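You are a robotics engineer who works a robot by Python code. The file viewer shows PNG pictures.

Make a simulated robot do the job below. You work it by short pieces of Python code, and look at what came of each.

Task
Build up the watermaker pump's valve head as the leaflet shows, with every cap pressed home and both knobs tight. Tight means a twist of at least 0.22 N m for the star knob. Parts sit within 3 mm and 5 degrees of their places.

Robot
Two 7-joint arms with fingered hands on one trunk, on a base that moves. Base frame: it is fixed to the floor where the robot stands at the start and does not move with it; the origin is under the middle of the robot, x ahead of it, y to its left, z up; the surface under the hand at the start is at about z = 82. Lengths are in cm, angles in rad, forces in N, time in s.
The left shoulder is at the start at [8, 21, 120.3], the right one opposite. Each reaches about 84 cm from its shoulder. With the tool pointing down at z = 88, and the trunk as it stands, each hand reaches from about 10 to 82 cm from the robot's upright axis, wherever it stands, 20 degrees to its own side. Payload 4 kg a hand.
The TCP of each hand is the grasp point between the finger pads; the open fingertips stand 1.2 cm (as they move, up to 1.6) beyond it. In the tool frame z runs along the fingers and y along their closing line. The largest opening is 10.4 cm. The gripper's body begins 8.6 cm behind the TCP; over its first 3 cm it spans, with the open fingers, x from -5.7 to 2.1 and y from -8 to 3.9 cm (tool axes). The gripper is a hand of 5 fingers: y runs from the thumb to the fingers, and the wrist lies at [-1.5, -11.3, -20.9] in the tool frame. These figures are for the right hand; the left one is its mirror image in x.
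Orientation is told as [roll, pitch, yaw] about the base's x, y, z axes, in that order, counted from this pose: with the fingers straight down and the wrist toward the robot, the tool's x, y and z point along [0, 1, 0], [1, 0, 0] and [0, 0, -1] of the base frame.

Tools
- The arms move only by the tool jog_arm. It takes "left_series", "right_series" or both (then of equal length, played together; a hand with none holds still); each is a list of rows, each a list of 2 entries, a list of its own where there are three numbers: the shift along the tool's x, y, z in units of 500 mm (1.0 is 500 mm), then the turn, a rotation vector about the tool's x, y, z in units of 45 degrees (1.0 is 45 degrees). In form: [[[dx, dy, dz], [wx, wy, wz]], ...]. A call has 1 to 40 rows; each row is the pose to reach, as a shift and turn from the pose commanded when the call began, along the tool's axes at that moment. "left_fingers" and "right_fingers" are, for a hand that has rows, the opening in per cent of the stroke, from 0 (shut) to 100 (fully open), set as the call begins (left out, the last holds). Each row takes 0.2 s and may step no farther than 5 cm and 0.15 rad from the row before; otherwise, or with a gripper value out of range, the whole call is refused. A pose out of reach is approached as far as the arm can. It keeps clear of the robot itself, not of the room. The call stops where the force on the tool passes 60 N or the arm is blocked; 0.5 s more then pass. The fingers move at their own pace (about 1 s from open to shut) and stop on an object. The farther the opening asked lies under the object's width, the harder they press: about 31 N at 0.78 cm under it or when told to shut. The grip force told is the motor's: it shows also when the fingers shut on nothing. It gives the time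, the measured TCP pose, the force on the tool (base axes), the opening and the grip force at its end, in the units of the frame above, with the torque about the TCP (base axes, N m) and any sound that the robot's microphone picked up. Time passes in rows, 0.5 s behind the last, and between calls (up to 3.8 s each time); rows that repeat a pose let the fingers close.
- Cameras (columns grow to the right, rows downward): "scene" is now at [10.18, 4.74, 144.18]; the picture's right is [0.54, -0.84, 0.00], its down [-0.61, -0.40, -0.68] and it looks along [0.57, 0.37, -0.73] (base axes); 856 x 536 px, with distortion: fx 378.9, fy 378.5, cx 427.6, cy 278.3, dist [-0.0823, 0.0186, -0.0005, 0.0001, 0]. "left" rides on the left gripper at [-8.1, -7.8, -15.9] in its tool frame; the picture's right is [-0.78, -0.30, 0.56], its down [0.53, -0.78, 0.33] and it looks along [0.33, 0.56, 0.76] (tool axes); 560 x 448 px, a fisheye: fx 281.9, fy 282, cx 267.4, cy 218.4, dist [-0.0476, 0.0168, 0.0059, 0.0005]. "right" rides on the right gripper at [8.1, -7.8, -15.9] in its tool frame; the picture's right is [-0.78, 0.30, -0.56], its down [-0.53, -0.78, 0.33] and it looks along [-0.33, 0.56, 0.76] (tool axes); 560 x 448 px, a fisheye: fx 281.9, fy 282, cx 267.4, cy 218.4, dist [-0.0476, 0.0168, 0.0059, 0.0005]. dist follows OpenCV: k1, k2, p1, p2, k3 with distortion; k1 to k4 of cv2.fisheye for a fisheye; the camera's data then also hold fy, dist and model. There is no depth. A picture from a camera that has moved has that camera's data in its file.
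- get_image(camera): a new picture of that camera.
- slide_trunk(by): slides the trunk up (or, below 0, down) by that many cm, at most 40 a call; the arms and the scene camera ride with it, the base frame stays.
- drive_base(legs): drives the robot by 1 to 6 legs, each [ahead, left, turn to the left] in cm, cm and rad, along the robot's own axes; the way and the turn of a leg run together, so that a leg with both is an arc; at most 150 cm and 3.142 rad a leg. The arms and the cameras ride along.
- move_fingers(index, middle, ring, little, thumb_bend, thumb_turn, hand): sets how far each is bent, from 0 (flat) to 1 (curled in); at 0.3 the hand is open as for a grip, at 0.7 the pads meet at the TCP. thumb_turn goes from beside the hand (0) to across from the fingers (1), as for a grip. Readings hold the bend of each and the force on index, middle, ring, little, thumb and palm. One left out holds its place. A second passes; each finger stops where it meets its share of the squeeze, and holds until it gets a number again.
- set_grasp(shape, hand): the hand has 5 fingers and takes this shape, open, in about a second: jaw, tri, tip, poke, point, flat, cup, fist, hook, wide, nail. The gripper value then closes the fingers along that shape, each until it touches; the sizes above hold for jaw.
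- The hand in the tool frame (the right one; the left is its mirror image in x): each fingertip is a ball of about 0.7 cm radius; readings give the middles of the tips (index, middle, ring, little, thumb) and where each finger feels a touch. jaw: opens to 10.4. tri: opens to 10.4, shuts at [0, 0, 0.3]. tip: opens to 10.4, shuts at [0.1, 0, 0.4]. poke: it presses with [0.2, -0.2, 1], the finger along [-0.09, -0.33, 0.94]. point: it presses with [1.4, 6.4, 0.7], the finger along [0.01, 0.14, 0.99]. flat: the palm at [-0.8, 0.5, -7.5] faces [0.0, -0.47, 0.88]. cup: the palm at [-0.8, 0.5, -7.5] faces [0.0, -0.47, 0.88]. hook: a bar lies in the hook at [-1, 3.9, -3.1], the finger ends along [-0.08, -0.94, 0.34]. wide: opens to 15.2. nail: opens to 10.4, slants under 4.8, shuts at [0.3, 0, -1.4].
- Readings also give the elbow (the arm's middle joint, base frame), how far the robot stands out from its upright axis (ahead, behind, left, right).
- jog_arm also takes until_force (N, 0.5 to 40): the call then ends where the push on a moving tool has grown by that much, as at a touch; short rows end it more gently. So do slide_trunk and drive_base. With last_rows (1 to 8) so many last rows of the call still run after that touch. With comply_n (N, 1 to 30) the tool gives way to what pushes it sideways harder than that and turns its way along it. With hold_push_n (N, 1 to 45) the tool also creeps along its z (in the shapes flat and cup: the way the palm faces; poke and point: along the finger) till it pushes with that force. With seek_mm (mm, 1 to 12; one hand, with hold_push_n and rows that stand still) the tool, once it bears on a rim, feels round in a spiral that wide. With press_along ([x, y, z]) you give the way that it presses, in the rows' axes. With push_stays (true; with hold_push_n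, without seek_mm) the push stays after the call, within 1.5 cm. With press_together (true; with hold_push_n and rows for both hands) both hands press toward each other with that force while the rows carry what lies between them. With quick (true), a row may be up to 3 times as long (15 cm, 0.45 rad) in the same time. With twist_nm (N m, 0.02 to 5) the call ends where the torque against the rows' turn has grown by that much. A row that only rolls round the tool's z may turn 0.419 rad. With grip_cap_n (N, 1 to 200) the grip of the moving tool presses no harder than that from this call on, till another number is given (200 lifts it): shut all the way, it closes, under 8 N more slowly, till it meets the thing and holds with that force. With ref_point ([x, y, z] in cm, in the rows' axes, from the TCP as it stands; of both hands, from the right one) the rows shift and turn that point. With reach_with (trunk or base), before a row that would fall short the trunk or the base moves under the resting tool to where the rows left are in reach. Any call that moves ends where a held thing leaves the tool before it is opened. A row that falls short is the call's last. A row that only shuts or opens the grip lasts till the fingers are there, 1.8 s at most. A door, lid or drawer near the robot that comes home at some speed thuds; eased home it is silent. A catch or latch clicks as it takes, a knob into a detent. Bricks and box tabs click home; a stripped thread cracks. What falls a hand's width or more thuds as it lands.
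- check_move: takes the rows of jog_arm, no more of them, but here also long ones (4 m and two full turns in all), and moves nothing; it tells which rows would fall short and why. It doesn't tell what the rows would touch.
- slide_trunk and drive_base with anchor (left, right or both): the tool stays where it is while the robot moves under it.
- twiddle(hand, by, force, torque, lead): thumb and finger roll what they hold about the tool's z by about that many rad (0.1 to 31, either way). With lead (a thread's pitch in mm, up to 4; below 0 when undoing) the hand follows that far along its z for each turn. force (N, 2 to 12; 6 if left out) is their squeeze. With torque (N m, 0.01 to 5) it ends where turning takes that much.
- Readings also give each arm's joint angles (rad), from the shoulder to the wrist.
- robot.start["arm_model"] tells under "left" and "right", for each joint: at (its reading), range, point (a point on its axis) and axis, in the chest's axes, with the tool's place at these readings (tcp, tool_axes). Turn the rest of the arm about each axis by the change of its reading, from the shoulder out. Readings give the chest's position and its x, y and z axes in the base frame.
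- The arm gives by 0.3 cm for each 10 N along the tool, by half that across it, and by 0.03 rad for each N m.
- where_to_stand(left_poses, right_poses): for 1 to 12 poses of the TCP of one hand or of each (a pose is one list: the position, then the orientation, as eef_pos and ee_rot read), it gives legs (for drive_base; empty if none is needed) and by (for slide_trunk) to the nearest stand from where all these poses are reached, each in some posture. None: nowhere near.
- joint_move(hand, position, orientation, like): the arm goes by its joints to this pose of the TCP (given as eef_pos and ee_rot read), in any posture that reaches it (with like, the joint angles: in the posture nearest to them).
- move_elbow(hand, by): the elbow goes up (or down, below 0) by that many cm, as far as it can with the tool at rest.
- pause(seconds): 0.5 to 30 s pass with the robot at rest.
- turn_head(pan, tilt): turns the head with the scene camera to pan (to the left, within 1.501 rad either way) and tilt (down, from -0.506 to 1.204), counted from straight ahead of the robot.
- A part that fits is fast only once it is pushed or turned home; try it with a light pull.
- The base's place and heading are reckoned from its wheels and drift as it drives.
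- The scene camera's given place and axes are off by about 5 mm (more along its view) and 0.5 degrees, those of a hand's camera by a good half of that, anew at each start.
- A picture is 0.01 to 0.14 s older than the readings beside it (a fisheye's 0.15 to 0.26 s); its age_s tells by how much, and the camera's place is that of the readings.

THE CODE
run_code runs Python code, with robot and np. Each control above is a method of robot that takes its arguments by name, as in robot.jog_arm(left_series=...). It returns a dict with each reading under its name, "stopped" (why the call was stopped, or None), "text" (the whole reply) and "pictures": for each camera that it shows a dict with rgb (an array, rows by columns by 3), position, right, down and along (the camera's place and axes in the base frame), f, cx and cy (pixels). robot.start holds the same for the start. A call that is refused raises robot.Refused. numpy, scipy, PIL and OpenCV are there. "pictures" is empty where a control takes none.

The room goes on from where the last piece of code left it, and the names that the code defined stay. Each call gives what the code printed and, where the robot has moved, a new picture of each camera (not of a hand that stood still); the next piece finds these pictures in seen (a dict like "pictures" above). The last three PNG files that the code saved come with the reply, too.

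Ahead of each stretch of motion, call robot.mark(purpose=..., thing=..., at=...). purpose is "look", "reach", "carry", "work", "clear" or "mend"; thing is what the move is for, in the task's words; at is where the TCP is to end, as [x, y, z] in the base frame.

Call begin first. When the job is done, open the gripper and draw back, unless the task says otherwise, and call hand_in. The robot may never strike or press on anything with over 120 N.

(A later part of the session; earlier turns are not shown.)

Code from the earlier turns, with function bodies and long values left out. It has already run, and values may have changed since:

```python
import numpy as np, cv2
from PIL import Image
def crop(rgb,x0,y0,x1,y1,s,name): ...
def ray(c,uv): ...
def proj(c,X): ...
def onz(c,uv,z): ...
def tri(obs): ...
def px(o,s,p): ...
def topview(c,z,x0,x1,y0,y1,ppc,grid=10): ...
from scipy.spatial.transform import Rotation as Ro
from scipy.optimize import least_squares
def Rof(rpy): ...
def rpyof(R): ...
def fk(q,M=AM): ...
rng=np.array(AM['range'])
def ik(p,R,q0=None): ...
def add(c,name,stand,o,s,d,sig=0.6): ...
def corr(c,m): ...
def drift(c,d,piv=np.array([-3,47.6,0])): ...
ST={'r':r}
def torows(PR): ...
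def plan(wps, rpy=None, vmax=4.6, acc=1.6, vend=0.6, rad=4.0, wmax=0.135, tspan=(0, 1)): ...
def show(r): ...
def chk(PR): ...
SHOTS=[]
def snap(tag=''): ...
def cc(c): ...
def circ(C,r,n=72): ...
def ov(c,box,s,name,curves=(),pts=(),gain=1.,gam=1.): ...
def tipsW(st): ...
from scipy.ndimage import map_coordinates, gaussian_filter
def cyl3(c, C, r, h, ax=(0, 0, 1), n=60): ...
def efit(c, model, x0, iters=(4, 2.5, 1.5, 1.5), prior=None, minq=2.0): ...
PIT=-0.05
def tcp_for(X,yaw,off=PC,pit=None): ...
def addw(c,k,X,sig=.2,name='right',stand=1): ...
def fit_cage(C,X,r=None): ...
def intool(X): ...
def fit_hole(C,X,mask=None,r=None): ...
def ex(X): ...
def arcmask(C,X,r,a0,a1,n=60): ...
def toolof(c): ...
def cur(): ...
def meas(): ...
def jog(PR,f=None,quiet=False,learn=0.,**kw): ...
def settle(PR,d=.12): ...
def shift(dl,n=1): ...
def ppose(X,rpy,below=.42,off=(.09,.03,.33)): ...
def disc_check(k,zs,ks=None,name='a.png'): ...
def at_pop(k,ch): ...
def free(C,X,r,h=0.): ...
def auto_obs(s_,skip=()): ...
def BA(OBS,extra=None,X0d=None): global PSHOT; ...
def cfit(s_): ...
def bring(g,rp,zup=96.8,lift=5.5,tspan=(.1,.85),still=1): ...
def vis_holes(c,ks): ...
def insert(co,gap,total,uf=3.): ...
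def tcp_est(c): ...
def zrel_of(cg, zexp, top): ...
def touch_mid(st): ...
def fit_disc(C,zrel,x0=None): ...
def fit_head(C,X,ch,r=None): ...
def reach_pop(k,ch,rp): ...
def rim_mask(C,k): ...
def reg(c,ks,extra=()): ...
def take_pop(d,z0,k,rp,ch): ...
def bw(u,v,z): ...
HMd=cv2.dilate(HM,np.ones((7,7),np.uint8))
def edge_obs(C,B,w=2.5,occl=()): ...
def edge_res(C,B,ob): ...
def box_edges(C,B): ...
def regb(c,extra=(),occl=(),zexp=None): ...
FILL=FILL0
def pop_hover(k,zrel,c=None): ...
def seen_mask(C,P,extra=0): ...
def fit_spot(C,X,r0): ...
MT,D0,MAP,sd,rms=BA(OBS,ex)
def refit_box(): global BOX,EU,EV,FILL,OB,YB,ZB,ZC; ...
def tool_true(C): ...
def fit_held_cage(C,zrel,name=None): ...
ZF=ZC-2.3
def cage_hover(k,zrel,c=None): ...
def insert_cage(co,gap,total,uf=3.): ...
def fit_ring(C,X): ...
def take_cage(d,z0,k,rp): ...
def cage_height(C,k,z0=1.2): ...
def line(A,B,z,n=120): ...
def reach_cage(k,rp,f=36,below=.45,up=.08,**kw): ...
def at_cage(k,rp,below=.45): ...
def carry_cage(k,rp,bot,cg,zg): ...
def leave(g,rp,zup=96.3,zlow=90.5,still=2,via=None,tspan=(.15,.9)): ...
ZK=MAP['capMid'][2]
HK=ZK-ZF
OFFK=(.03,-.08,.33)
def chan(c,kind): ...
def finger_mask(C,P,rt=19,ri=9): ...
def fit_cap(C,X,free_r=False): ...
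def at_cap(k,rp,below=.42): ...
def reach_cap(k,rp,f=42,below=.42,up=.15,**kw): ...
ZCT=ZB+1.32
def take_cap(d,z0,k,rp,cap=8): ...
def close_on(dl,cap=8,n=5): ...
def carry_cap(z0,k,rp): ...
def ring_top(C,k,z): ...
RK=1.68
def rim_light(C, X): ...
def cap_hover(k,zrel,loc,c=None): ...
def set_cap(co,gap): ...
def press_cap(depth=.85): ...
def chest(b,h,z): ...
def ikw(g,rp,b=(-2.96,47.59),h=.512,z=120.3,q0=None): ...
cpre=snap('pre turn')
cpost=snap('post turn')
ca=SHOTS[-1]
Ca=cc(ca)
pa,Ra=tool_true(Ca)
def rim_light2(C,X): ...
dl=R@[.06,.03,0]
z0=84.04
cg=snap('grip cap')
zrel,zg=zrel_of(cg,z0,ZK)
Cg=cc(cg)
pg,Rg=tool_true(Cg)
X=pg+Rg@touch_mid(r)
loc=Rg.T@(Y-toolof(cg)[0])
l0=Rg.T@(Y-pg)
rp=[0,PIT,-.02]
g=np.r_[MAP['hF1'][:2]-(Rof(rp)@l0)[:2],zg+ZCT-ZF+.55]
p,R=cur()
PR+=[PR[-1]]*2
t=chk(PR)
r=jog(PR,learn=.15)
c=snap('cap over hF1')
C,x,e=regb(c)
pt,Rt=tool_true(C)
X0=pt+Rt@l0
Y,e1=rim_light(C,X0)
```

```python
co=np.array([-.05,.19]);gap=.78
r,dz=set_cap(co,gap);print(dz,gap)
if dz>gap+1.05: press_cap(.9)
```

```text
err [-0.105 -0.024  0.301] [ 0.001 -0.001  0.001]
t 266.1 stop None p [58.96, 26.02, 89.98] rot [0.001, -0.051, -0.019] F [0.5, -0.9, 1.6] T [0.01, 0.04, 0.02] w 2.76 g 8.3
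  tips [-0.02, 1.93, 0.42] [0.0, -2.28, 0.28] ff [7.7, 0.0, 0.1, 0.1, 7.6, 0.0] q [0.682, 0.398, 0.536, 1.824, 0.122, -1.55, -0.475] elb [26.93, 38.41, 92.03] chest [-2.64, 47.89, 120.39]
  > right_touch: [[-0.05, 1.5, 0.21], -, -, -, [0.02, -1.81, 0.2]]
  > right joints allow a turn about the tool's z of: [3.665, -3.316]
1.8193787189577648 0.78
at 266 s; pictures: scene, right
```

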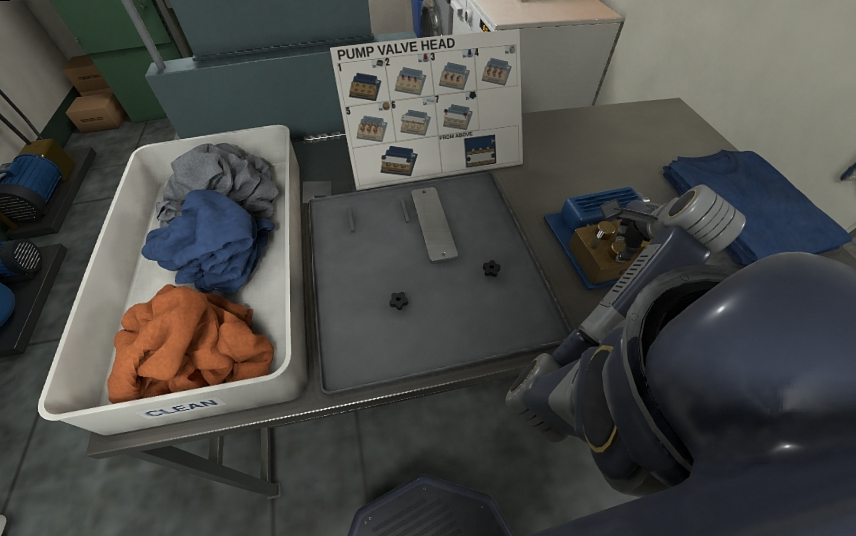

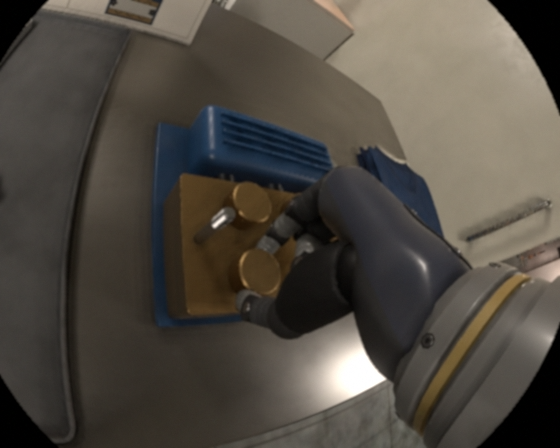

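```python
r=press_cap(.85)
```

```text
err [-0.025  0.056  0.301] [ 0.001 -0.001  0.001]
t 268.2 stop None p [59.04, 26.1, 89.88] rot [0.001, -0.051, -0.019] F [2.2, -1.9, 1.9] T [-0.02, 0.02, 0.07] w 2.28 g 25.3
  tips [-0.02, 1.93, 0.42] [-0.29, -2.12, 0.34] ff [25.3, 0.0, 0.0, 0.0, 23.9, 0.0] q [0.682, 0.398, 0.536, 1.822, 0.12, -1.548, -0.475] elb [26.93, 38.41, 92.03] chest [-2.64, 47.87, 120.37]
  > right_touch: [[-0.03, 1.6, 0.29], -, -, -, [-0.09, -1.69, 0.18]]
  > right joints allow a turn about the tool's z of: [3.665, -3.316]
  > heard: snap
SNAP
at 268 s; pictures: scene, right
```

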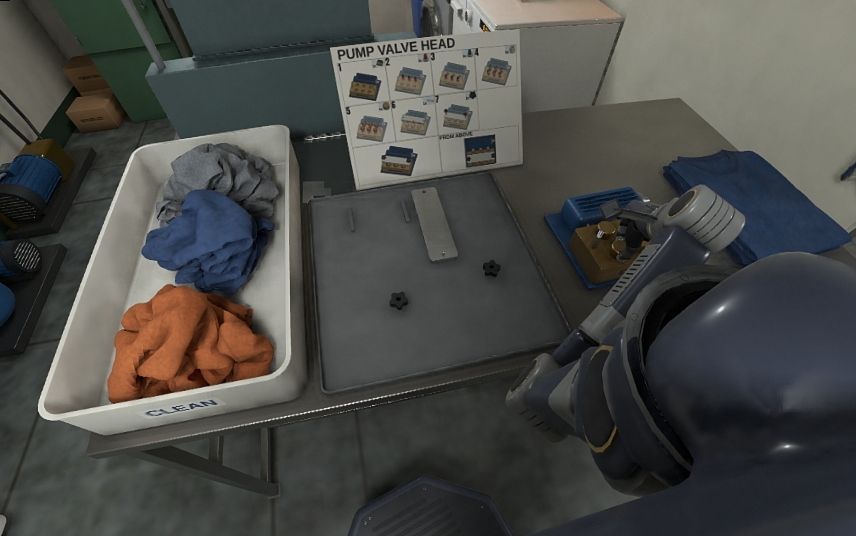

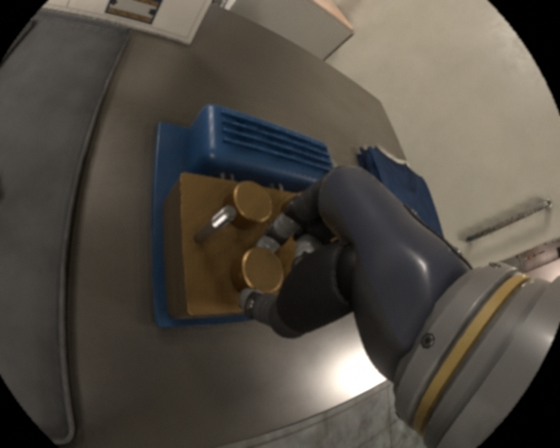

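```python
FILL['hF1']='cap'
a=ov(cc(cpre),(50,115,200,310),5,None,gam=.8);b=ov(cc(cpost),(140,190,290,385),5,None,gam=.8)
Image.fromarray(np.hstack([a,b])).save('a.png')
s=robot.get_image(camera='scene')['pictures']['scene']
ov(s,(340,175,520,320),7,'b.png',gam=.8)
cF=[s_ for s_ in SHOTS if s_['tag']=='at capFar'][-1]
ov(cF,(220,300,400,448),7,'c.png',gam=.7)
print([(i,s_['tag']) for i,s_ in enumerate(SHOTS)])
```

```text
[(0, 'hover red1'), (1, 'at red1'), (2, 'grip red1'), (3, 'hover hB1'), (4, 'rim hB1'), (5, 'rim hB1 rest'), (6, 'in hB1'), (7, 'rel hB1'), (8, 'at red2'), (9, 'grip red2'), (10, 'hover hB2'), (11, 'in hB2'), (12, 'in hB2 b'), (13, 'chk hB2'), (14, 'chk hB2'), (15, 'chk hB2'), (16, 'at T_redNear'), (17, 'grip red3'), (18, 'hover hB3'), (19, 'hover hB3'), (20, 'at T_blueFar'), (21, 'grip blue1'), (22, 'hover hF3'), (23, 'at T_blueMid'), (24, 'grip'), (25, 'hover hF2'), (26, 'at T_blueL'), (27, 'grip'), (28, 'hover hF1'), (29, 'at cageR'), (30, 'at cageR'), (31, 'grip cageR'), (32, 'cage over hF3'), (33, 'at cageMid'), (34, 'grip cage'), (35, 'cage over hB3'), (36, 'cage in hB3'), (37, 'at cageN'), (38, 'grip cage'), (39, 'grip cage'), (40, 'cage over hB2'), (41, 'cage over hB2'), (42, 'at cageA'), (43, 'grip cage'), (44, 'cage over hF2'), (45, 'at cage2'), (46, 'grip cage'), (47, 'cage over hB1'), (48, 'at cage1'), (49, 'grip cage'), (50, 'cage over hF1'), (51, 'at capMid'), (52, 'grip cap'), (53, 'grip cap'), (54, 'cap over hB3'), (55, 'cap on hB3'), (56, 'cap pressed hB3'), (57, 'at capR1'), (58, 'grip cap'), (59, 'cap over hF3'), (60, 'at capR2'), (61, 'grip cap'), (62, 'cap over hB2'), (63, 'at capL'), (64, 'grip cap'), (65, 'cap over hB1'), (66, 'at capFar'), (67, 'grip cap'), (68, 'cap over hF2'), (69, 'cap over hF2 b'), (70, 'pre turn'), (71, 'post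 turn'), (72, 'at capFL'), (73, 'grip cap'), (74, 'cap over hF1')]
at 268 s; pictures: a.png, b.png, c.png
```

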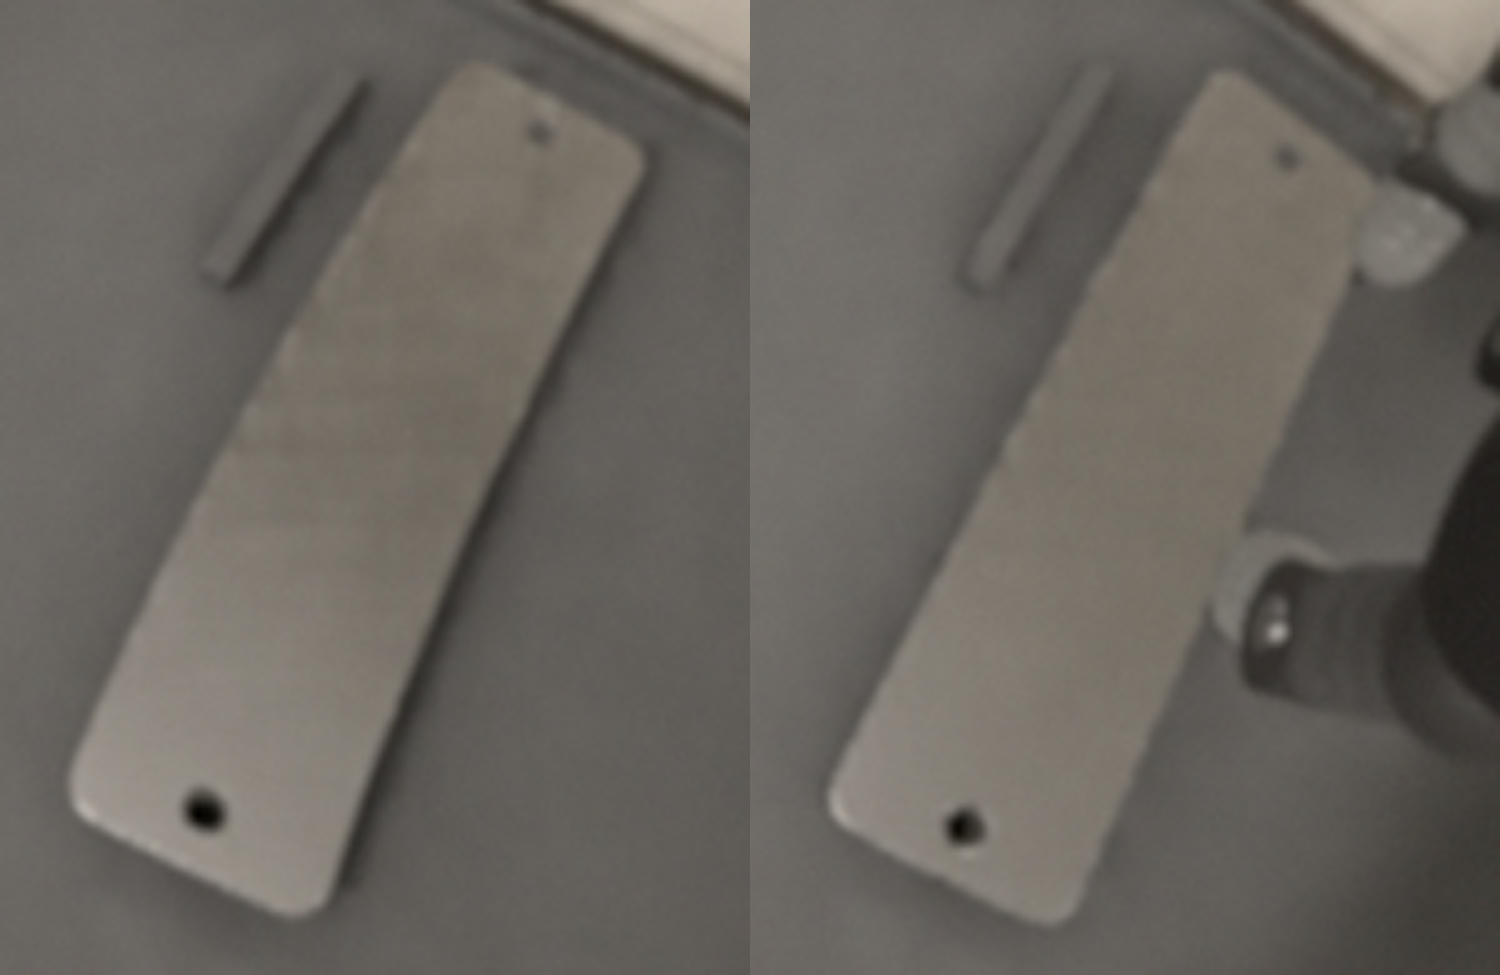

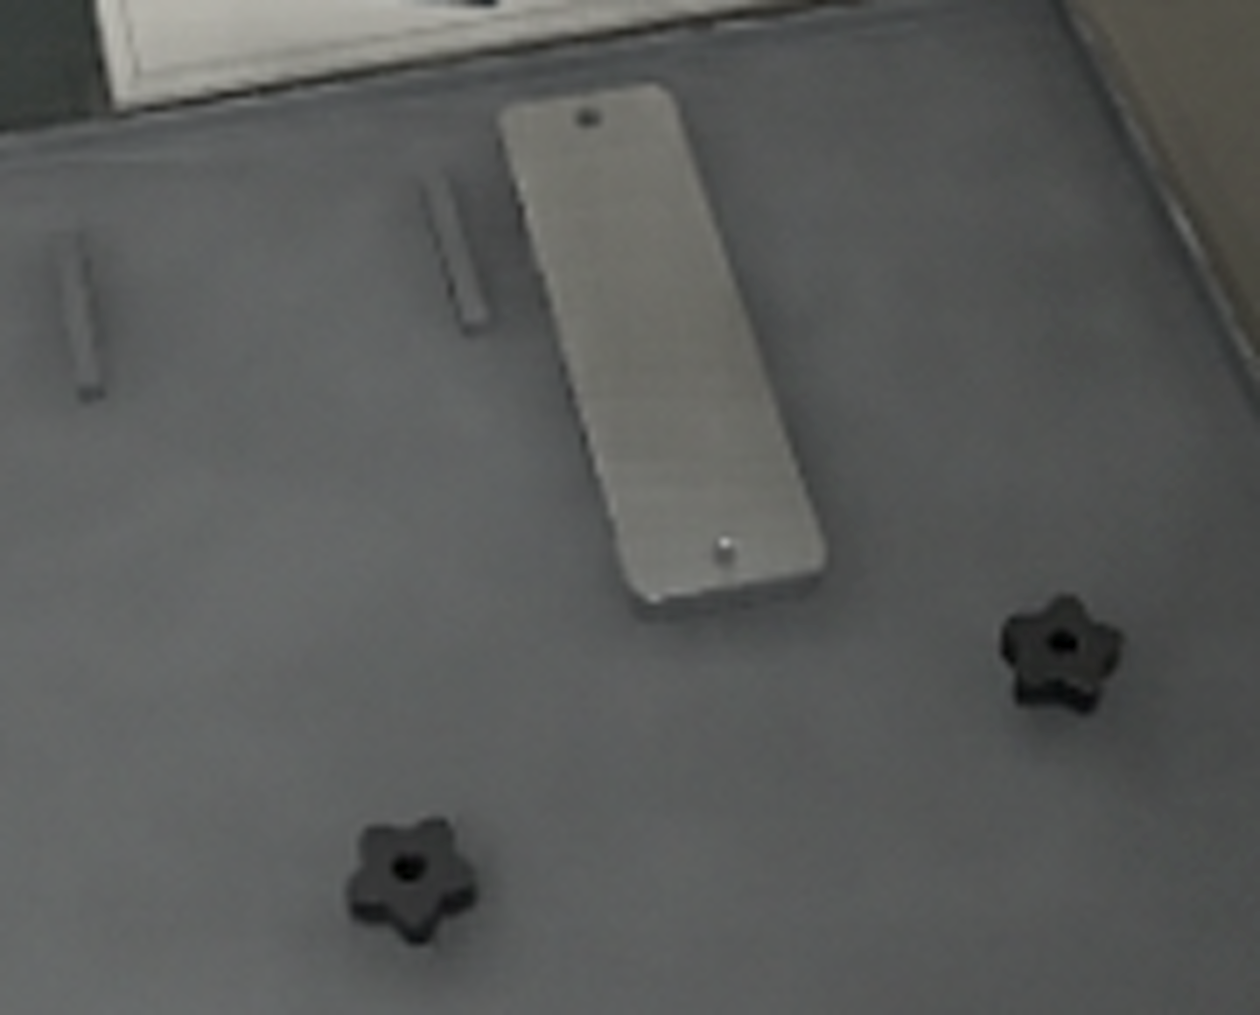

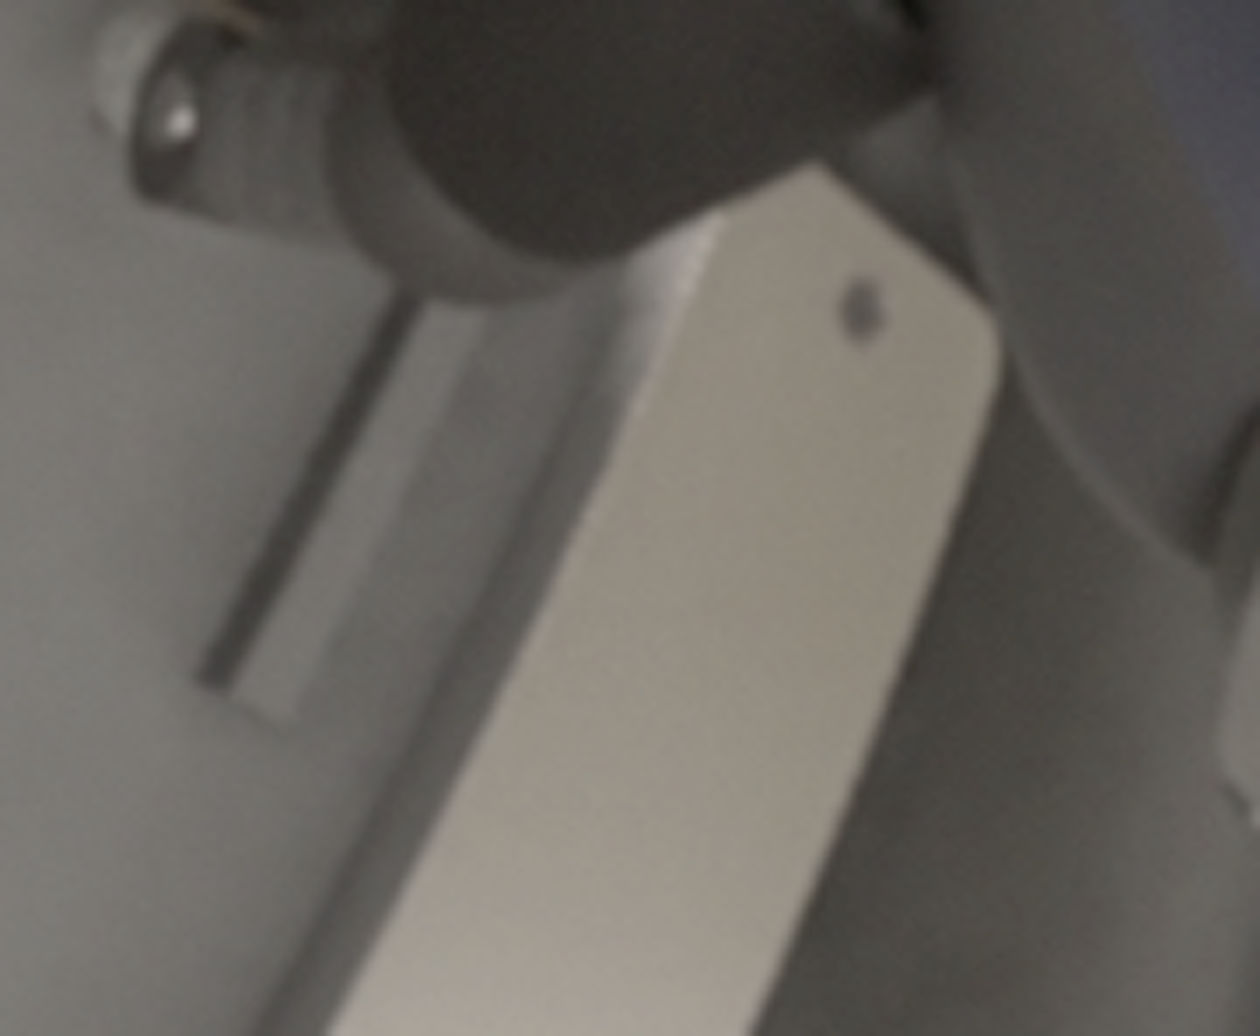

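```python
def rrect(L,W,rc,step=.3):
    P=[]
    cs=[(L/2-rc,W/2-rc,0),(-L/2+rc,W/2-rc,np.pi/2),(-L/2+rc,-W/2+rc,np.pi),(L/2-rc,-W/2+rc,1.5*np.pi)]
    arcs=[[(x+rc*np.cos(a+t),y+rc*np.sin(a+t)) for t in np.linspace(0,np.pi/2,5)] for x,y,a in cs]
    for i,n in enumerate((50,12,50,12)):
        P+=arcs[i];P+=list(np.linspace(arcs[i][-1],arcs[(i+1)%4][0],n+2)[1:-1])
    return np.c_[np.array(P),np.zeros(len(P))]
def PP(pl,X): return np.array(pl[0])+np.array(X)@pl[1].T
def plpose(x,y,z,a): return (np.array([x,y,z]),Ro.from_rotvec([0,0,a]).as_matrix())
pl0=plpose(63.576,62.63,83.6,.4335)
ims=[]
for i in(8,20,29,51,66,71):
    C=cc(SHOTS[i]);ims.append(ov(C,(0,0,560,448),1,None,curves=[PP(pl0,rrect(21.3,5.2,.7))[::3]],gam=.8))
Image.fromarray(np.vstack([np.hstack(ims[:3]),np.hstack(ims[3:])])).save('a.png')
```

```text
at 268 s; pictures: a.png
```

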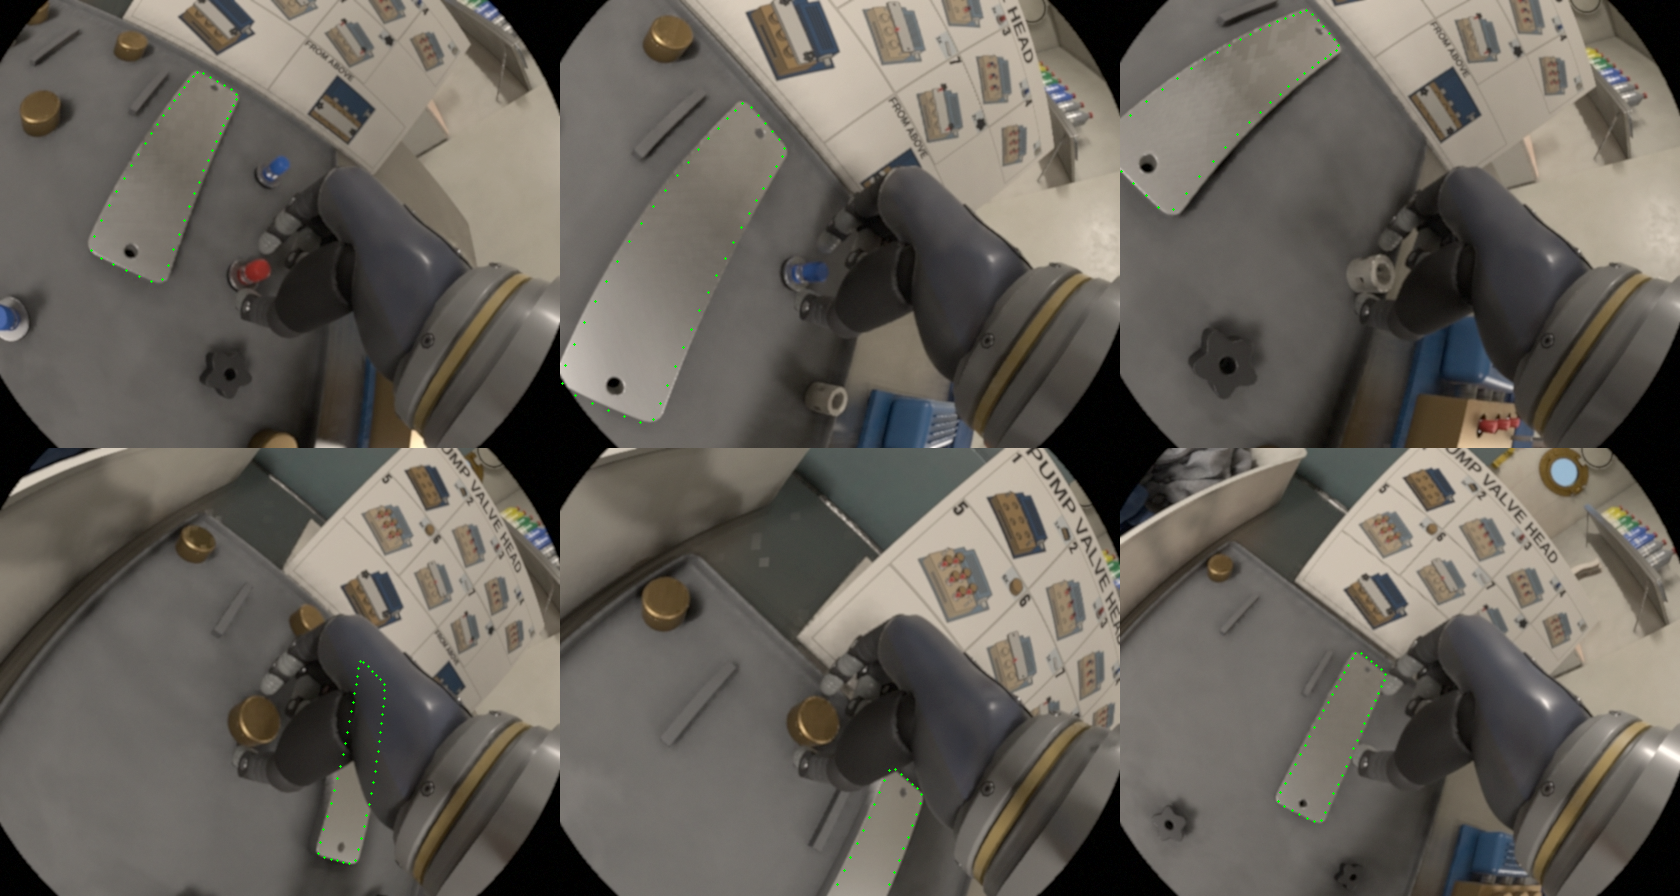

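```python
def eobs(c,X,kind,w,mask=None,minq=2.,sig=.5,CH={}):
    key=(id(c['rgb']),kind)
    if key not in CH: CH[key]=gaussian_filter(chan(c,kind),sig)
    uv=proj(c,X);t=np.roll(uv,-1,0)-np.roll(uv,1,0);n=np.stack([t[:,1],-t[:,0]],1);n/=np.linalg.norm(n,axis=1,keepdims=True)+1e-9
    if np.mean(np.sum(n*(uv-uv.mean(0)),1))<0:n=-n
    s=np.arange(-w-.5,w+.51,.1);Q=uv[:,None]+n[:,None]*s[None,:,None]
    v=map_coordinates(CH[key],[Q[...,1],Q[...,0]],order=3,mode='nearest');g=-(v[:,10:]-v[:,:-10]);s2=s[5:-5]
    j=g.argmax(1);q=g.max(1);ok=(j>0)&(j<len(s2)-1)&(q>minq)&(uv[:,0]>4)&(uv[:,1]>4)&(uv[:,0]<c['rgb'].shape[1]-5)&(uv[:,1]<c['rgb'].shape[0]-5)
    if mask is not None: ok&=mask
    return uv+n*s2[j][:,None],n,ok*np.minimum(q/(np.median(q[ok]) if ok.any() else 1),1)
def eres(c,X,o): return np.sum((proj(c,X)-o[0])*o[1],1)*o[2]
ids=[8,9,20,21,29,30,51,52,66,67];Cs=[cc(SHOTS[i]) for i in ids]
def hm(c,X):
    uv=np.round(proj(c,X)).astype(int);return ~HMd[np.clip(uv[:,1],0,447),np.clip(uv[:,0],0,559)].astype(bool)
def mod(x):
    pl=plpose(*x[:4]);return [PP(pl,rrect(x[4],x[5],x[6])),PP(pl,circ([-x[7]/2,0,0],x[8],24)),PP(pl,circ([x[7]/2,0,0],x[8],24))]
def camk(x,k):
    D=dict(Cs[k]);D['position']=D['position']+x[9+6*k:12+6*k];Q=Ro.from_rotvec(x[12+6*k:15+6*k]).as_matrix()
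    for a in('right','down','along'):D[a]=Q@D[a]
    return D
x=np.r_[63.576,62.63,83.6,.4335,21.3,5.5,.7,18.72,.47,np.zeros(6*len(ids))]
for w in(4,2.5,1.5):
    O=[[eobs(camk(x,k),X,kd,w,hm(camk(x,k),X),minq=3) for X,kd in zip(mod(x),('lum','dark','dark'))] for k in range(len(ids))]
    def f(y):
        M=mod(y);r=[]
        for k in range(len(ids)):
            D=camk(y,k);r+=[eres(D,X,o)/.6 for X,o in zip(M,O[k])]+[y[9+6*k:12+6*k]/.07,y[12+6*k:15+6*k]/.002]
        return np.concatenate(r)
    s=least_squares(f,x,loss='soft_l1');x=s.x;print(x[:9].round(4),np.median(abs(s.fun[s.fun!=0]))*.6)
print(x[9:].reshape(-1,6).round(3));PLX=x[:9].copy()
ov(camk(x,2),(0,80,250,440),3,'a.png',curves=mod(x));
```

```text
[63.605 62.625 83.528  0.434 21.294  5.794  0.887 18.885  0.469] 0.12760601966431717
[63.605 62.625 83.53   0.434 21.291  5.794  0.84  18.881  0.472] 0.11903693968389595
[63.604 62.624 83.531  0.434 21.289  5.794  0.838 18.88   0.472] 0.10800029891844033
[[-0.042 -0.054  0.154 -0.001  0.002 -0.001]
 [ 0.015  0.012  0.01   0.     0.001 -0.001]
 [-0.112 -0.05   0.04   0.002 -0.001 -0.001]
 [-0.025  0.016  0.02   0.002 -0.001  0.001]
 [ 0.04   0.029 -0.047 -0.     0.001  0.001]
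 [ 0.04   0.027 -0.045 -0.     0.001  0.001]
 [-0.04   0.028 -0.044  0.001  0.001 -0.   ]
 [ 0.01   0.001  0.007  0.     0.     0.001]
 [ 0.051  0.006 -0.002  0.001 -0.001 -0.   ]
 [ 0.019 -0.032 -0.019  0.001 -0.    -0.001]]
at 268 s; pictures: a.png
```

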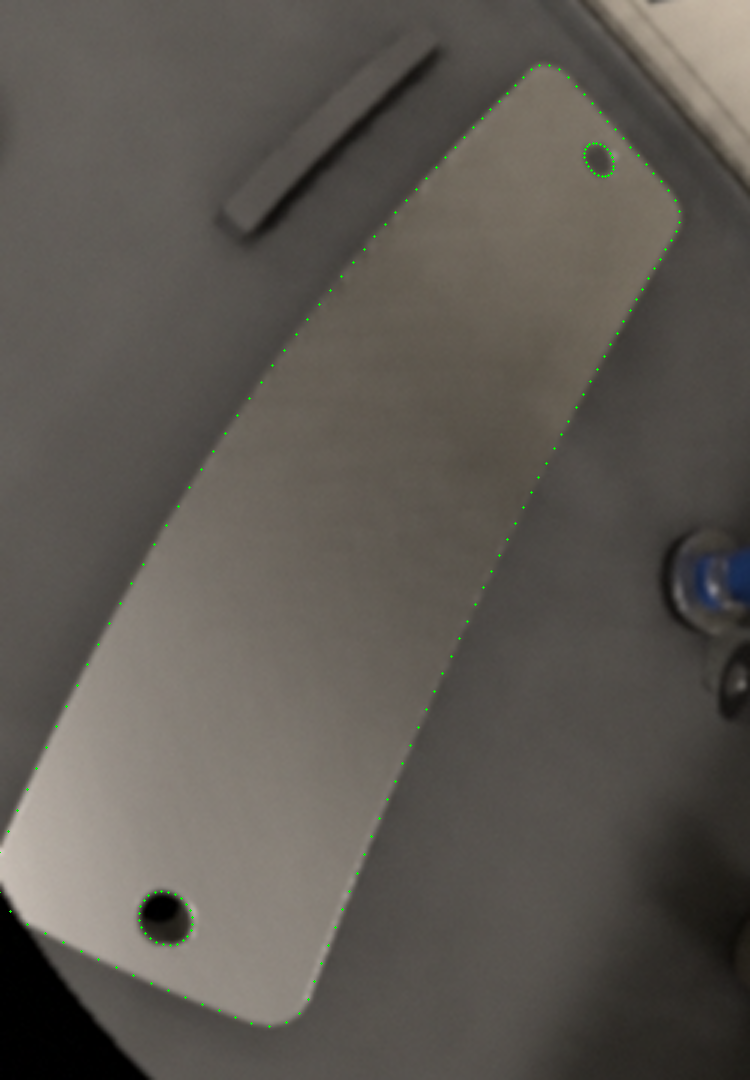

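```python
pl0=plpose(*PLX[:4]);D=camk(x,2)
for uv in[(222,212),(243,232),(420,28),(438,45)]:
    P=onz(D,np.array([uv[0]/3,80+uv[1]/3]),83.0);print('rib',pl0[1].T@(P-pl0[0]))
D=camk(x,8)
for uv in[(220+235/7,300+690/7),(220+295/7,300+722/7),(220+420/7,300+310/7),(220+480/7,300+315/7)]:
    P=onz(D,np.array(uv),83.0);print('rib',pl0[1].T@(P-pl0[0]))
# post-turn frame
Cp=cc(cpost);xx,*e=efit(Cp,lambda y:[(X,kd,hm(Cp,X)) for X,kd in zip(mod(np.r_[y[0],y[1],83.53,y[2],PLX[4:]]),('lum','dark','dark'))],[63.6,62.6,.434]);print(xx,e)
for yaw in(2.005,-1.137):
    rp=[0,PIT,yaw];print(yaw,ikw([63.55,62.65,83.7],rp,b=(-3.04,47.9),h=.718))
    PR=plan([[59,26,96.5],[63.55,62.65,96.],[63.55,62.65,83.7]],rp,rad=3,tspan=(.15,.8));print(len(PR));chk(PR)
print(ikw([63.77,22.18,90.2],[0,PIT,.485],b=(-3.04,47.9),h=.718));print(rng)
```

```text
rib [ 1.56   5.559 -0.531]
rib [ 1.578  4.964 -0.531]
rib [ 8.507  5.58  -0.531]
rib [ 8.562  4.945 -0.531]
rib [ 1.686  5.479 -0.531]
rib [ 1.689  4.666 -0.531]
rib [ 6.296  5.614 -0.531]
rib [ 6.661  4.893 -0.531]
[63.56  62.674  0.437] [0.17, 149]
2.005 (array([ 0.65,  1.15, -0.99,  0.46,  1.58, -1.45, -1.65]), np.float64(0.0), array([ 44. ,  37.5, 107. ]))
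23
every row is in reach
right fingertips at the last pose, as now bent (base frame): [[62.7, 64.4, 83.4], [64.4, 62.5, 89.6], [66.0, 63.1, 90.2], [67.2, 63.4, 90.8], [64.5, 60.9, 83.3]]
-1.137 (array([-0.3 ,  1.14,  1.14,  0.59, -1.69, -1.49,  1.69]), np.float64(0.0), array([ 29.7,  61. , 107. ]))
17
every row is in reach
right fingertips at the last pose, as now bent (base frame): [[64.3, 61.0, 83.4], [62.5, 62.9, 89.6], [60.9, 62.3, 90.2], [59.7, 62.0, 90.8], [62.4, 64.5, 83.3]]
(array([ 1.19,  0.66,  0.11,  1.38,  0.53, -1.64, -0.91]), np.float64(0.0), array([32.1, 29.8, 95.4]))
[[-1.867  1.867]
 [-1.152  2.164]
 [-2.566  2.566]
 [ 0.035  2.566]
 [-2.862  2.862]
 [-2.007  2.007]
 [-3.002  3.002]]
at 268 s; pictures: scene
```

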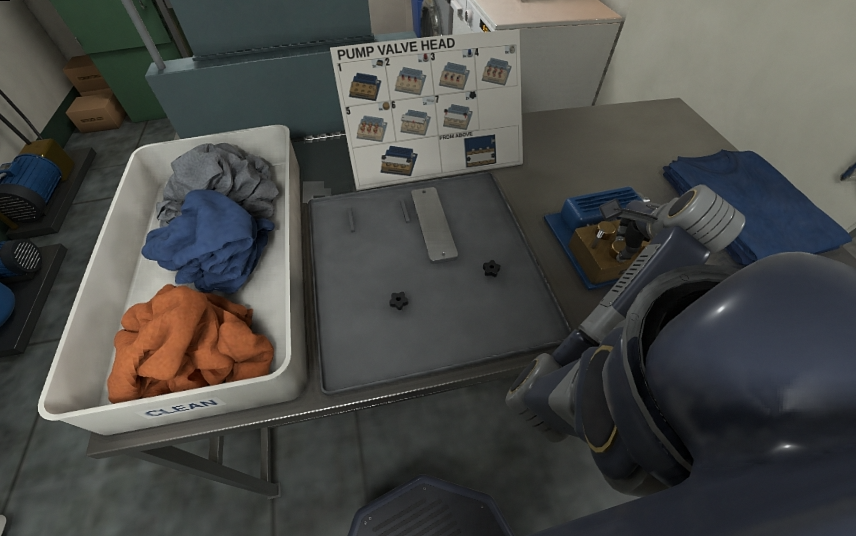

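```python
PLA=.436;PLC=np.array([63.56,62.67,83.53]);ea=np.array([np.cos(PLA),np.sin(PLA),0])
rp=[0,PIT,PLA+np.pi/2];g=PLC-.12*ea
robot.mark(purpose='reach',thing='steel plate',at=[g[0],g[1],83.7])
p,R=cur();p1=p+R@[0,touch_mid(ST['r'])[1]*.7,0]+[0,0,.25]
keep=ST['pc'];ST['pc']=p1
try: PR=settle(plan([[p1[0],p1[1],96.5],[60.5,38,96.5],[g[0],g[1],91.],[g[0],g[1],87.]],rp,rad=3,tspan=(.13,.95),wmax=.14))
finally: ST['pc']=keep
PR=[(p+[0,0,.2],R),(p1,R)]+PR
t=chk(PR);assert 'every row is in reach' in t;print(len(PR))
r=jog(PR,f=41,learn=.15)
r=robot.set_grasp(shape='tri',hand='right');ST['r']=r;show(r);print(r['right_fingertips'])
c=snap('over plate')
```

```text
every row is in reach
right fingertips at the last pose, as now bent (base frame): [[62.6, 64.4, 86.7], [64.3, 62.5, 92.9], [65.9, 63.1, 93.5], [67.1, 63.4, 94.1], [64.4, 60.9, 86.6]]
23
err [-0.071  0.051  0.01 ] [-0.005  0.001  0.   ]
t 273.1 stop None p [63.38, 62.67, 87.01] rot [0.003, -0.046, 2.007] F [0.1, 0.1, 0.3] T [0.02, 0.01, -0.02] w 4.44 g 0.0
  tips [0.02, 2.79, 0.37] [0.03, -2.97, 0.35] ff [0.0, 0.0, 0.1, 0.0, 0.0, 0.0] q [0.422, 1.049, 0.077, 0.588, 0.623, -1.737, -1.67] elb [41.15, 44.58, 103.67] chest [-2.77, 47.98, 120.29]
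  > right joints allow a turn about the tool's z of: [3.665, -0.349]
t 274.0 stop None p [63.39, 62.66, 87.04] rot [0.003, -0.046, 2.006] F [0.6, 0.8, -1.0] T [0.0, 0.01, -0.01] w 9.21 g 0.0
  tips [0.8, 5.69, 0.26] [0.01, -5.82, 0.23] ff [0.0, 0.1, 0.1, 0.1, 0.0, 0.0] q [0.422, 1.049, 0.077, 0.59, 0.623, -1.737, -1.67] elb [41.15, 44.58, 103.67] chest [-2.77, 47.97, 120.29]
[[0.8, 5.69, 0.26], [-0.94, 5.36, 0.38], [-2.5, -0.63, -5.61], [-3.69, -0.75, -6.24], [0.01, -5.82, 0.23]]
at 275 s; pictures: scene, right
```

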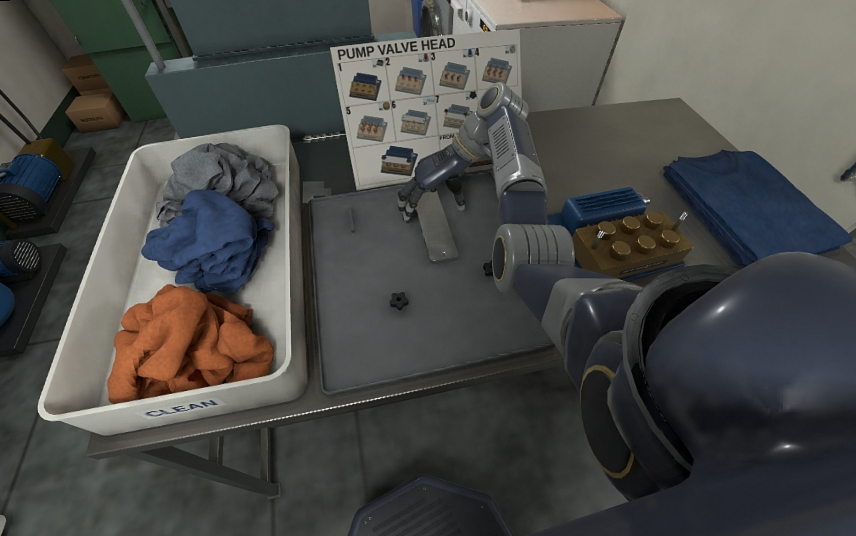

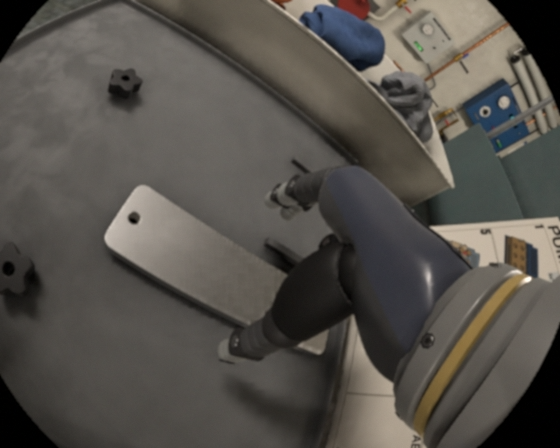

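```python
c=SHOTS[-1];C=cc(c);now=tcp_est(c);C['position']=C['position']+now-toolof(c)[0]
PL_L,PL_W,PL_RC,PL_S,PL_R=PLX[4:9]
OUT=rrect(PL_L,PL_W,PL_RC);HN=circ([-PL_S/2,0,0],PL_R,24);HFar=circ([PL_S/2,0,0],PL_R,24)
def plm(y): return plpose(y[0],y[1],83.53,y[2])
uv=proj(C,PP(plm([63.56,62.67,.436]),OUT))
mk=((uv[:,0]<283)&(OUT[:,1]>0))|((uv[:,0]<232)&(OUT[:,1]<=0))|((uv[:,0]>303)&(uv[:,1]>335))
xx,*e=efit(C,lambda y:[(PP(plm(y),OUT),'lum',mk),(PP(plm(y),HN),'dark',None)],[63.56,62.67,.436]);print(xx,e,now,toolof(c)[0],rpyof(toolof(c)[1]))
ov(C,(90,170,350,370),5,'a.png',curves=[PP(plm(xx),OUT)[mk],PP(plm(xx),HN)],gam=.8)
s=robot.get_image(camera='scene')['pictures']['scene'];SBLK=s
ov(s,(560,185,710,295),8,'b.png',gam=.8);
```

```text
[63.662 62.72   0.436] [0.24, 119] [63.437 62.664 86.988] [63.484 62.669 86.935] [ 0.001 -0.045  2.007]
at 277 s; pictures: a.png, b.png
```

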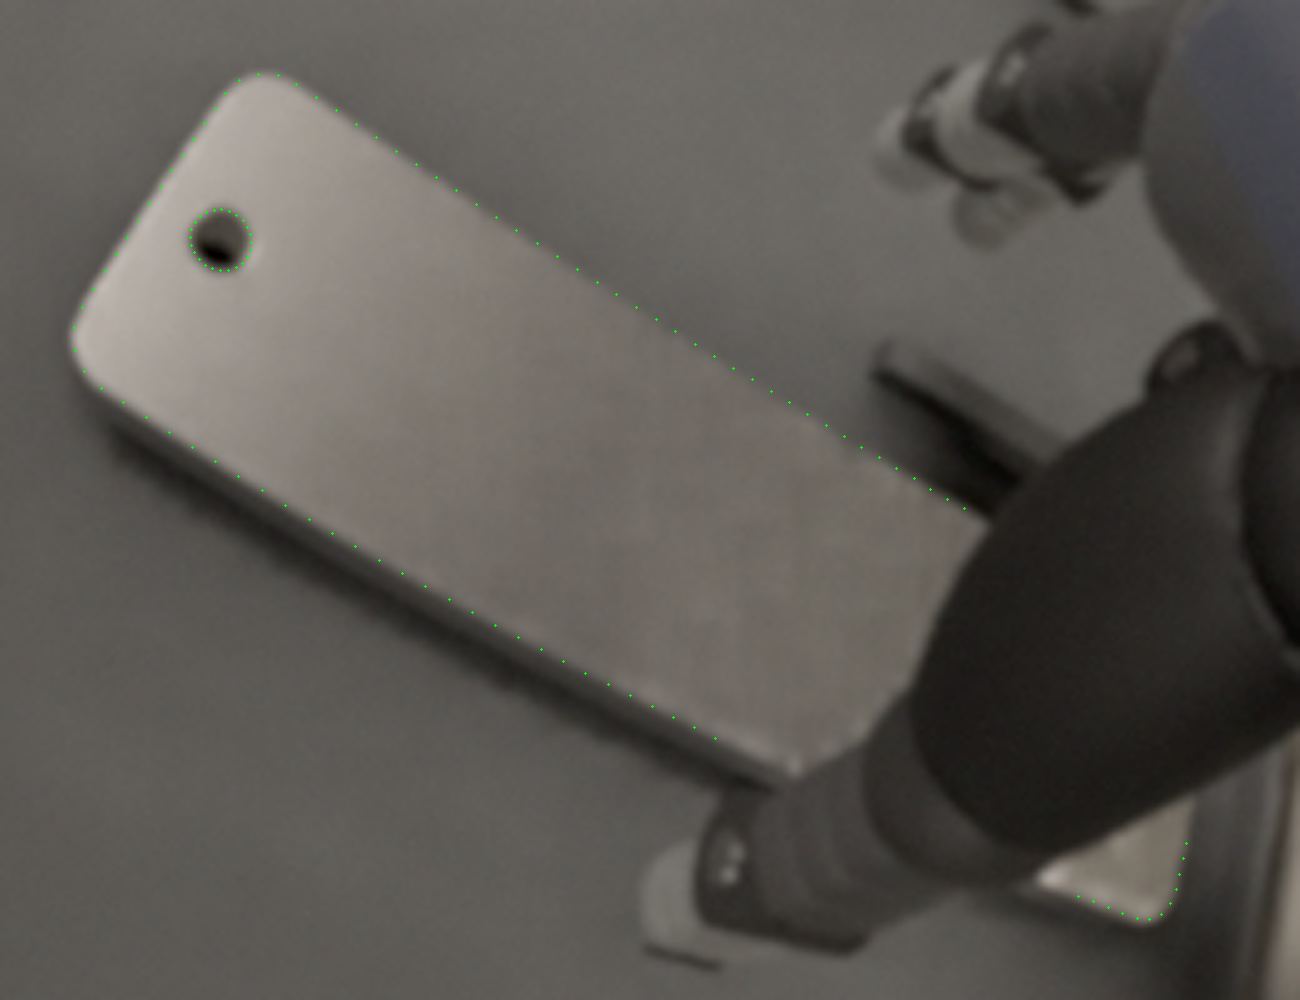

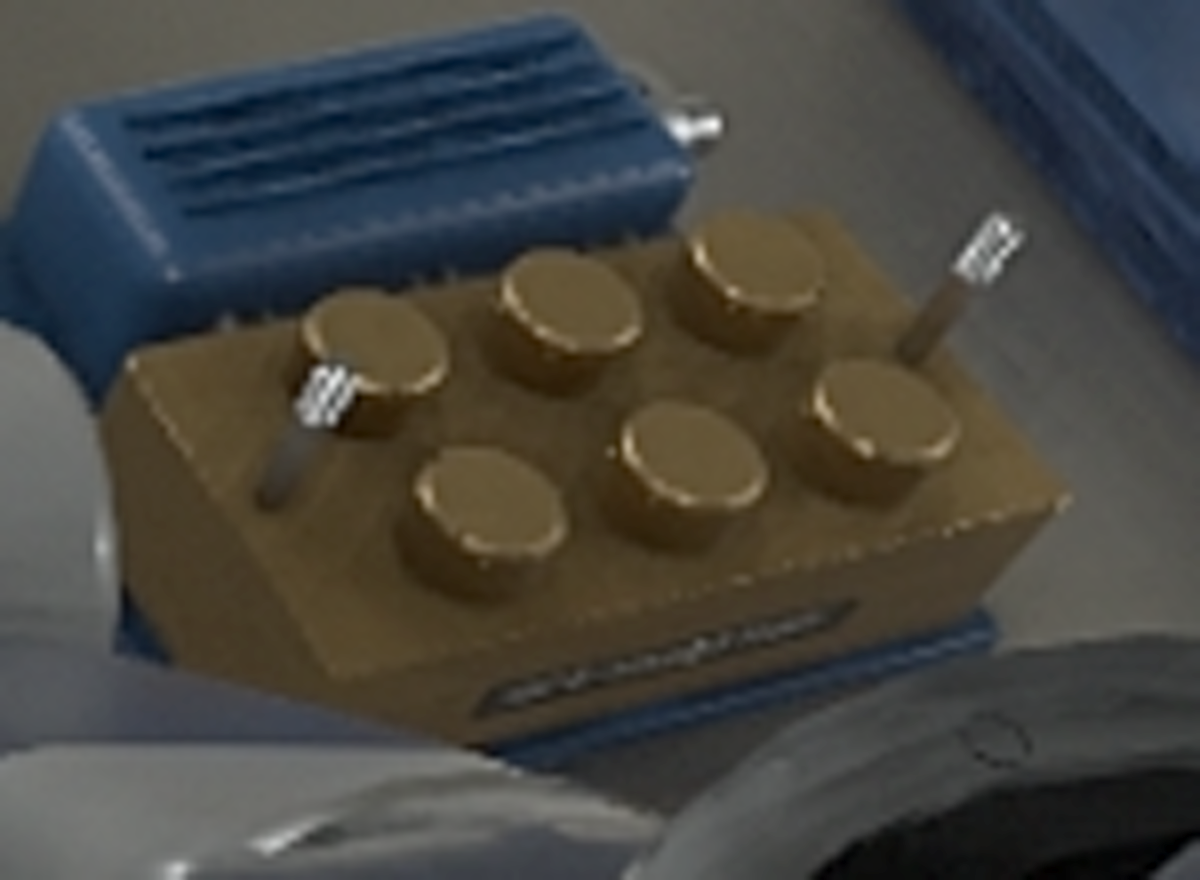

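```python
PLC=np.array([63.65,62.71,83.53]);rpP=[-.03,-.015,.436+np.pi/2];RP=Rof(rpP)
g=PLC-RP@[-.08,-.03,.35];dl=g-now;p,R=cur();a0=rpyof(R)
zs=[86.4,85.7,85.0,84.5,84.1,83.85,83.7,83.55,83.4];PR=[]
for i,z in enumerate(zs):
    k=min((i+1)/3,1);PR.append((np.r_[p[:2]+dl[:2]*k,p[2]+z-now[2]],Rof(a0+(np.array(rpP)-a0)*k)))
r=jog(PR,f=64,until_force=2.0);print(r['right_fingertips'],r.get('right_touch'))
if r['stopped']: ST['Rc']=PR[-1][1]
c=snap('at plate')
```

```text
t 281.9 stop stopped in row 9 (right hand): the force on the tool changed by as much as was asked; the commanded pose now lies on the row's line, as far along as the tool got p [63.44, 62.73, 83.6] rot [-0.027, -0.01, 2.008] F [-0.4, 0.3, 0.5] T [-0.03, 0.01, 0.02] w 6.96 g 0.1
  tips [0.77, 4.14, 0.44] [-0.03, -4.15, 0.41] ff [0.1, 0.1, 0.0, 0.0, 0.8, 0.0] q [0.415, 1.004, 0.061, 0.572, 0.604, -1.653, -1.717] elb [40.19, 44.47, 102.44] chest [-2.79, 47.98, 120.28]
  > right_touch: [-, -, -, -, [0.33, -4.74, 1.2]]
  > right joints allow a turn about the tool's z of: [3.491, -0.349]
  > stopped in row 9 (right hand): the force on the tool changed by as much as was asked; the commanded pose now lies on the row's line, as far along as the tool got
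[[0.77, 4.14, 0.44], [-0.88, 4.02, 0.5], [-2.5, -0.63, -5.61], [-3.69, -0.75, -6.24], [-0.03, -4.15, 0.41]] [None, None, None, None, [0.33, -4.74, 1.2]]
at 282 s; pictures: scene, right
```

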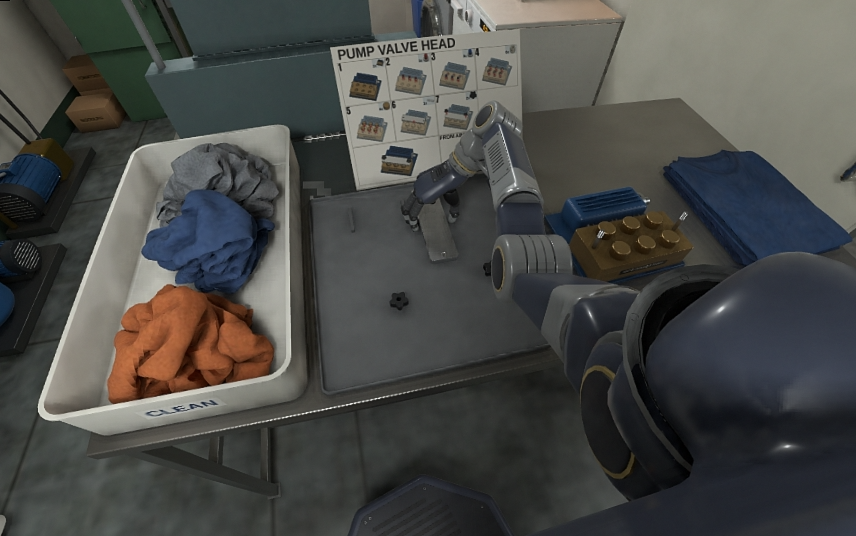

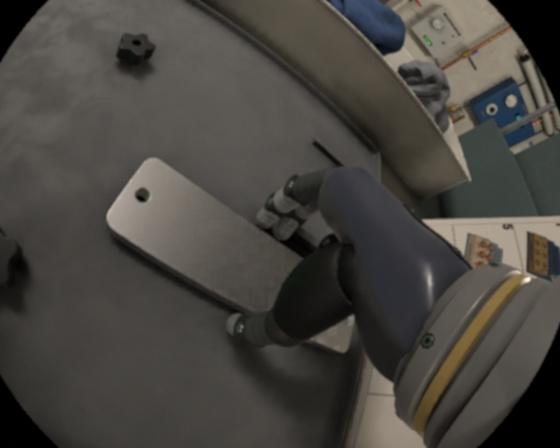

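```python
def plfit(C,pl,mk,hole=True,iters=(4,2.5,1.5),sp=(.3,.3,.3,.03,.03,.03)):
    def po(y): return (pl[0]+y[:3],Ro.from_rotvec(y[3:]).as_matrix()@pl[1])
    y,*e=efit(C,lambda y:[(PP(po(y),OUT),'lum',mk)]+([(PP(po(y),HN),'dark',None)] if hole else []),np.zeros(6),iters=iters,prior=lambda y:y/np.array(sp)*.3)
    return po(y),y,e
c=SHOTS[-1];C=cc(c);pt,Rt=tool_true(C);print(pt,rpyof(Rt))
pl=plm([63.65,62.71,.436]);uv=proj(C,PP(pl,OUT))
MKP=((uv[:,0]<252)&(OUT[:,1]>0))|((uv[:,0]<226)&(OUT[:,1]<=0))|((uv[:,0]>312)&(uv[:,1]>336)&(uv[:,0]<354))
q,y,e=plfit(C,pl,MKP);print(y,e,'in tool',Rt.T@(q[0]-pt))
ov(C,(90,150,370,370),5,'a.png',curves=[PP(q,OUT)[MKP],PP(q,HN)],gam=.8);
```

```text
[63.411 62.663 83.647] [-0.026 -0.012  2.005]
[-0.133 -0.014  0.02  -0.005 -0.002 -0.   ] [0.09, 102] in tool [-0.107 -0.017  0.1  ]
at 282 s; pictures: a.png
```

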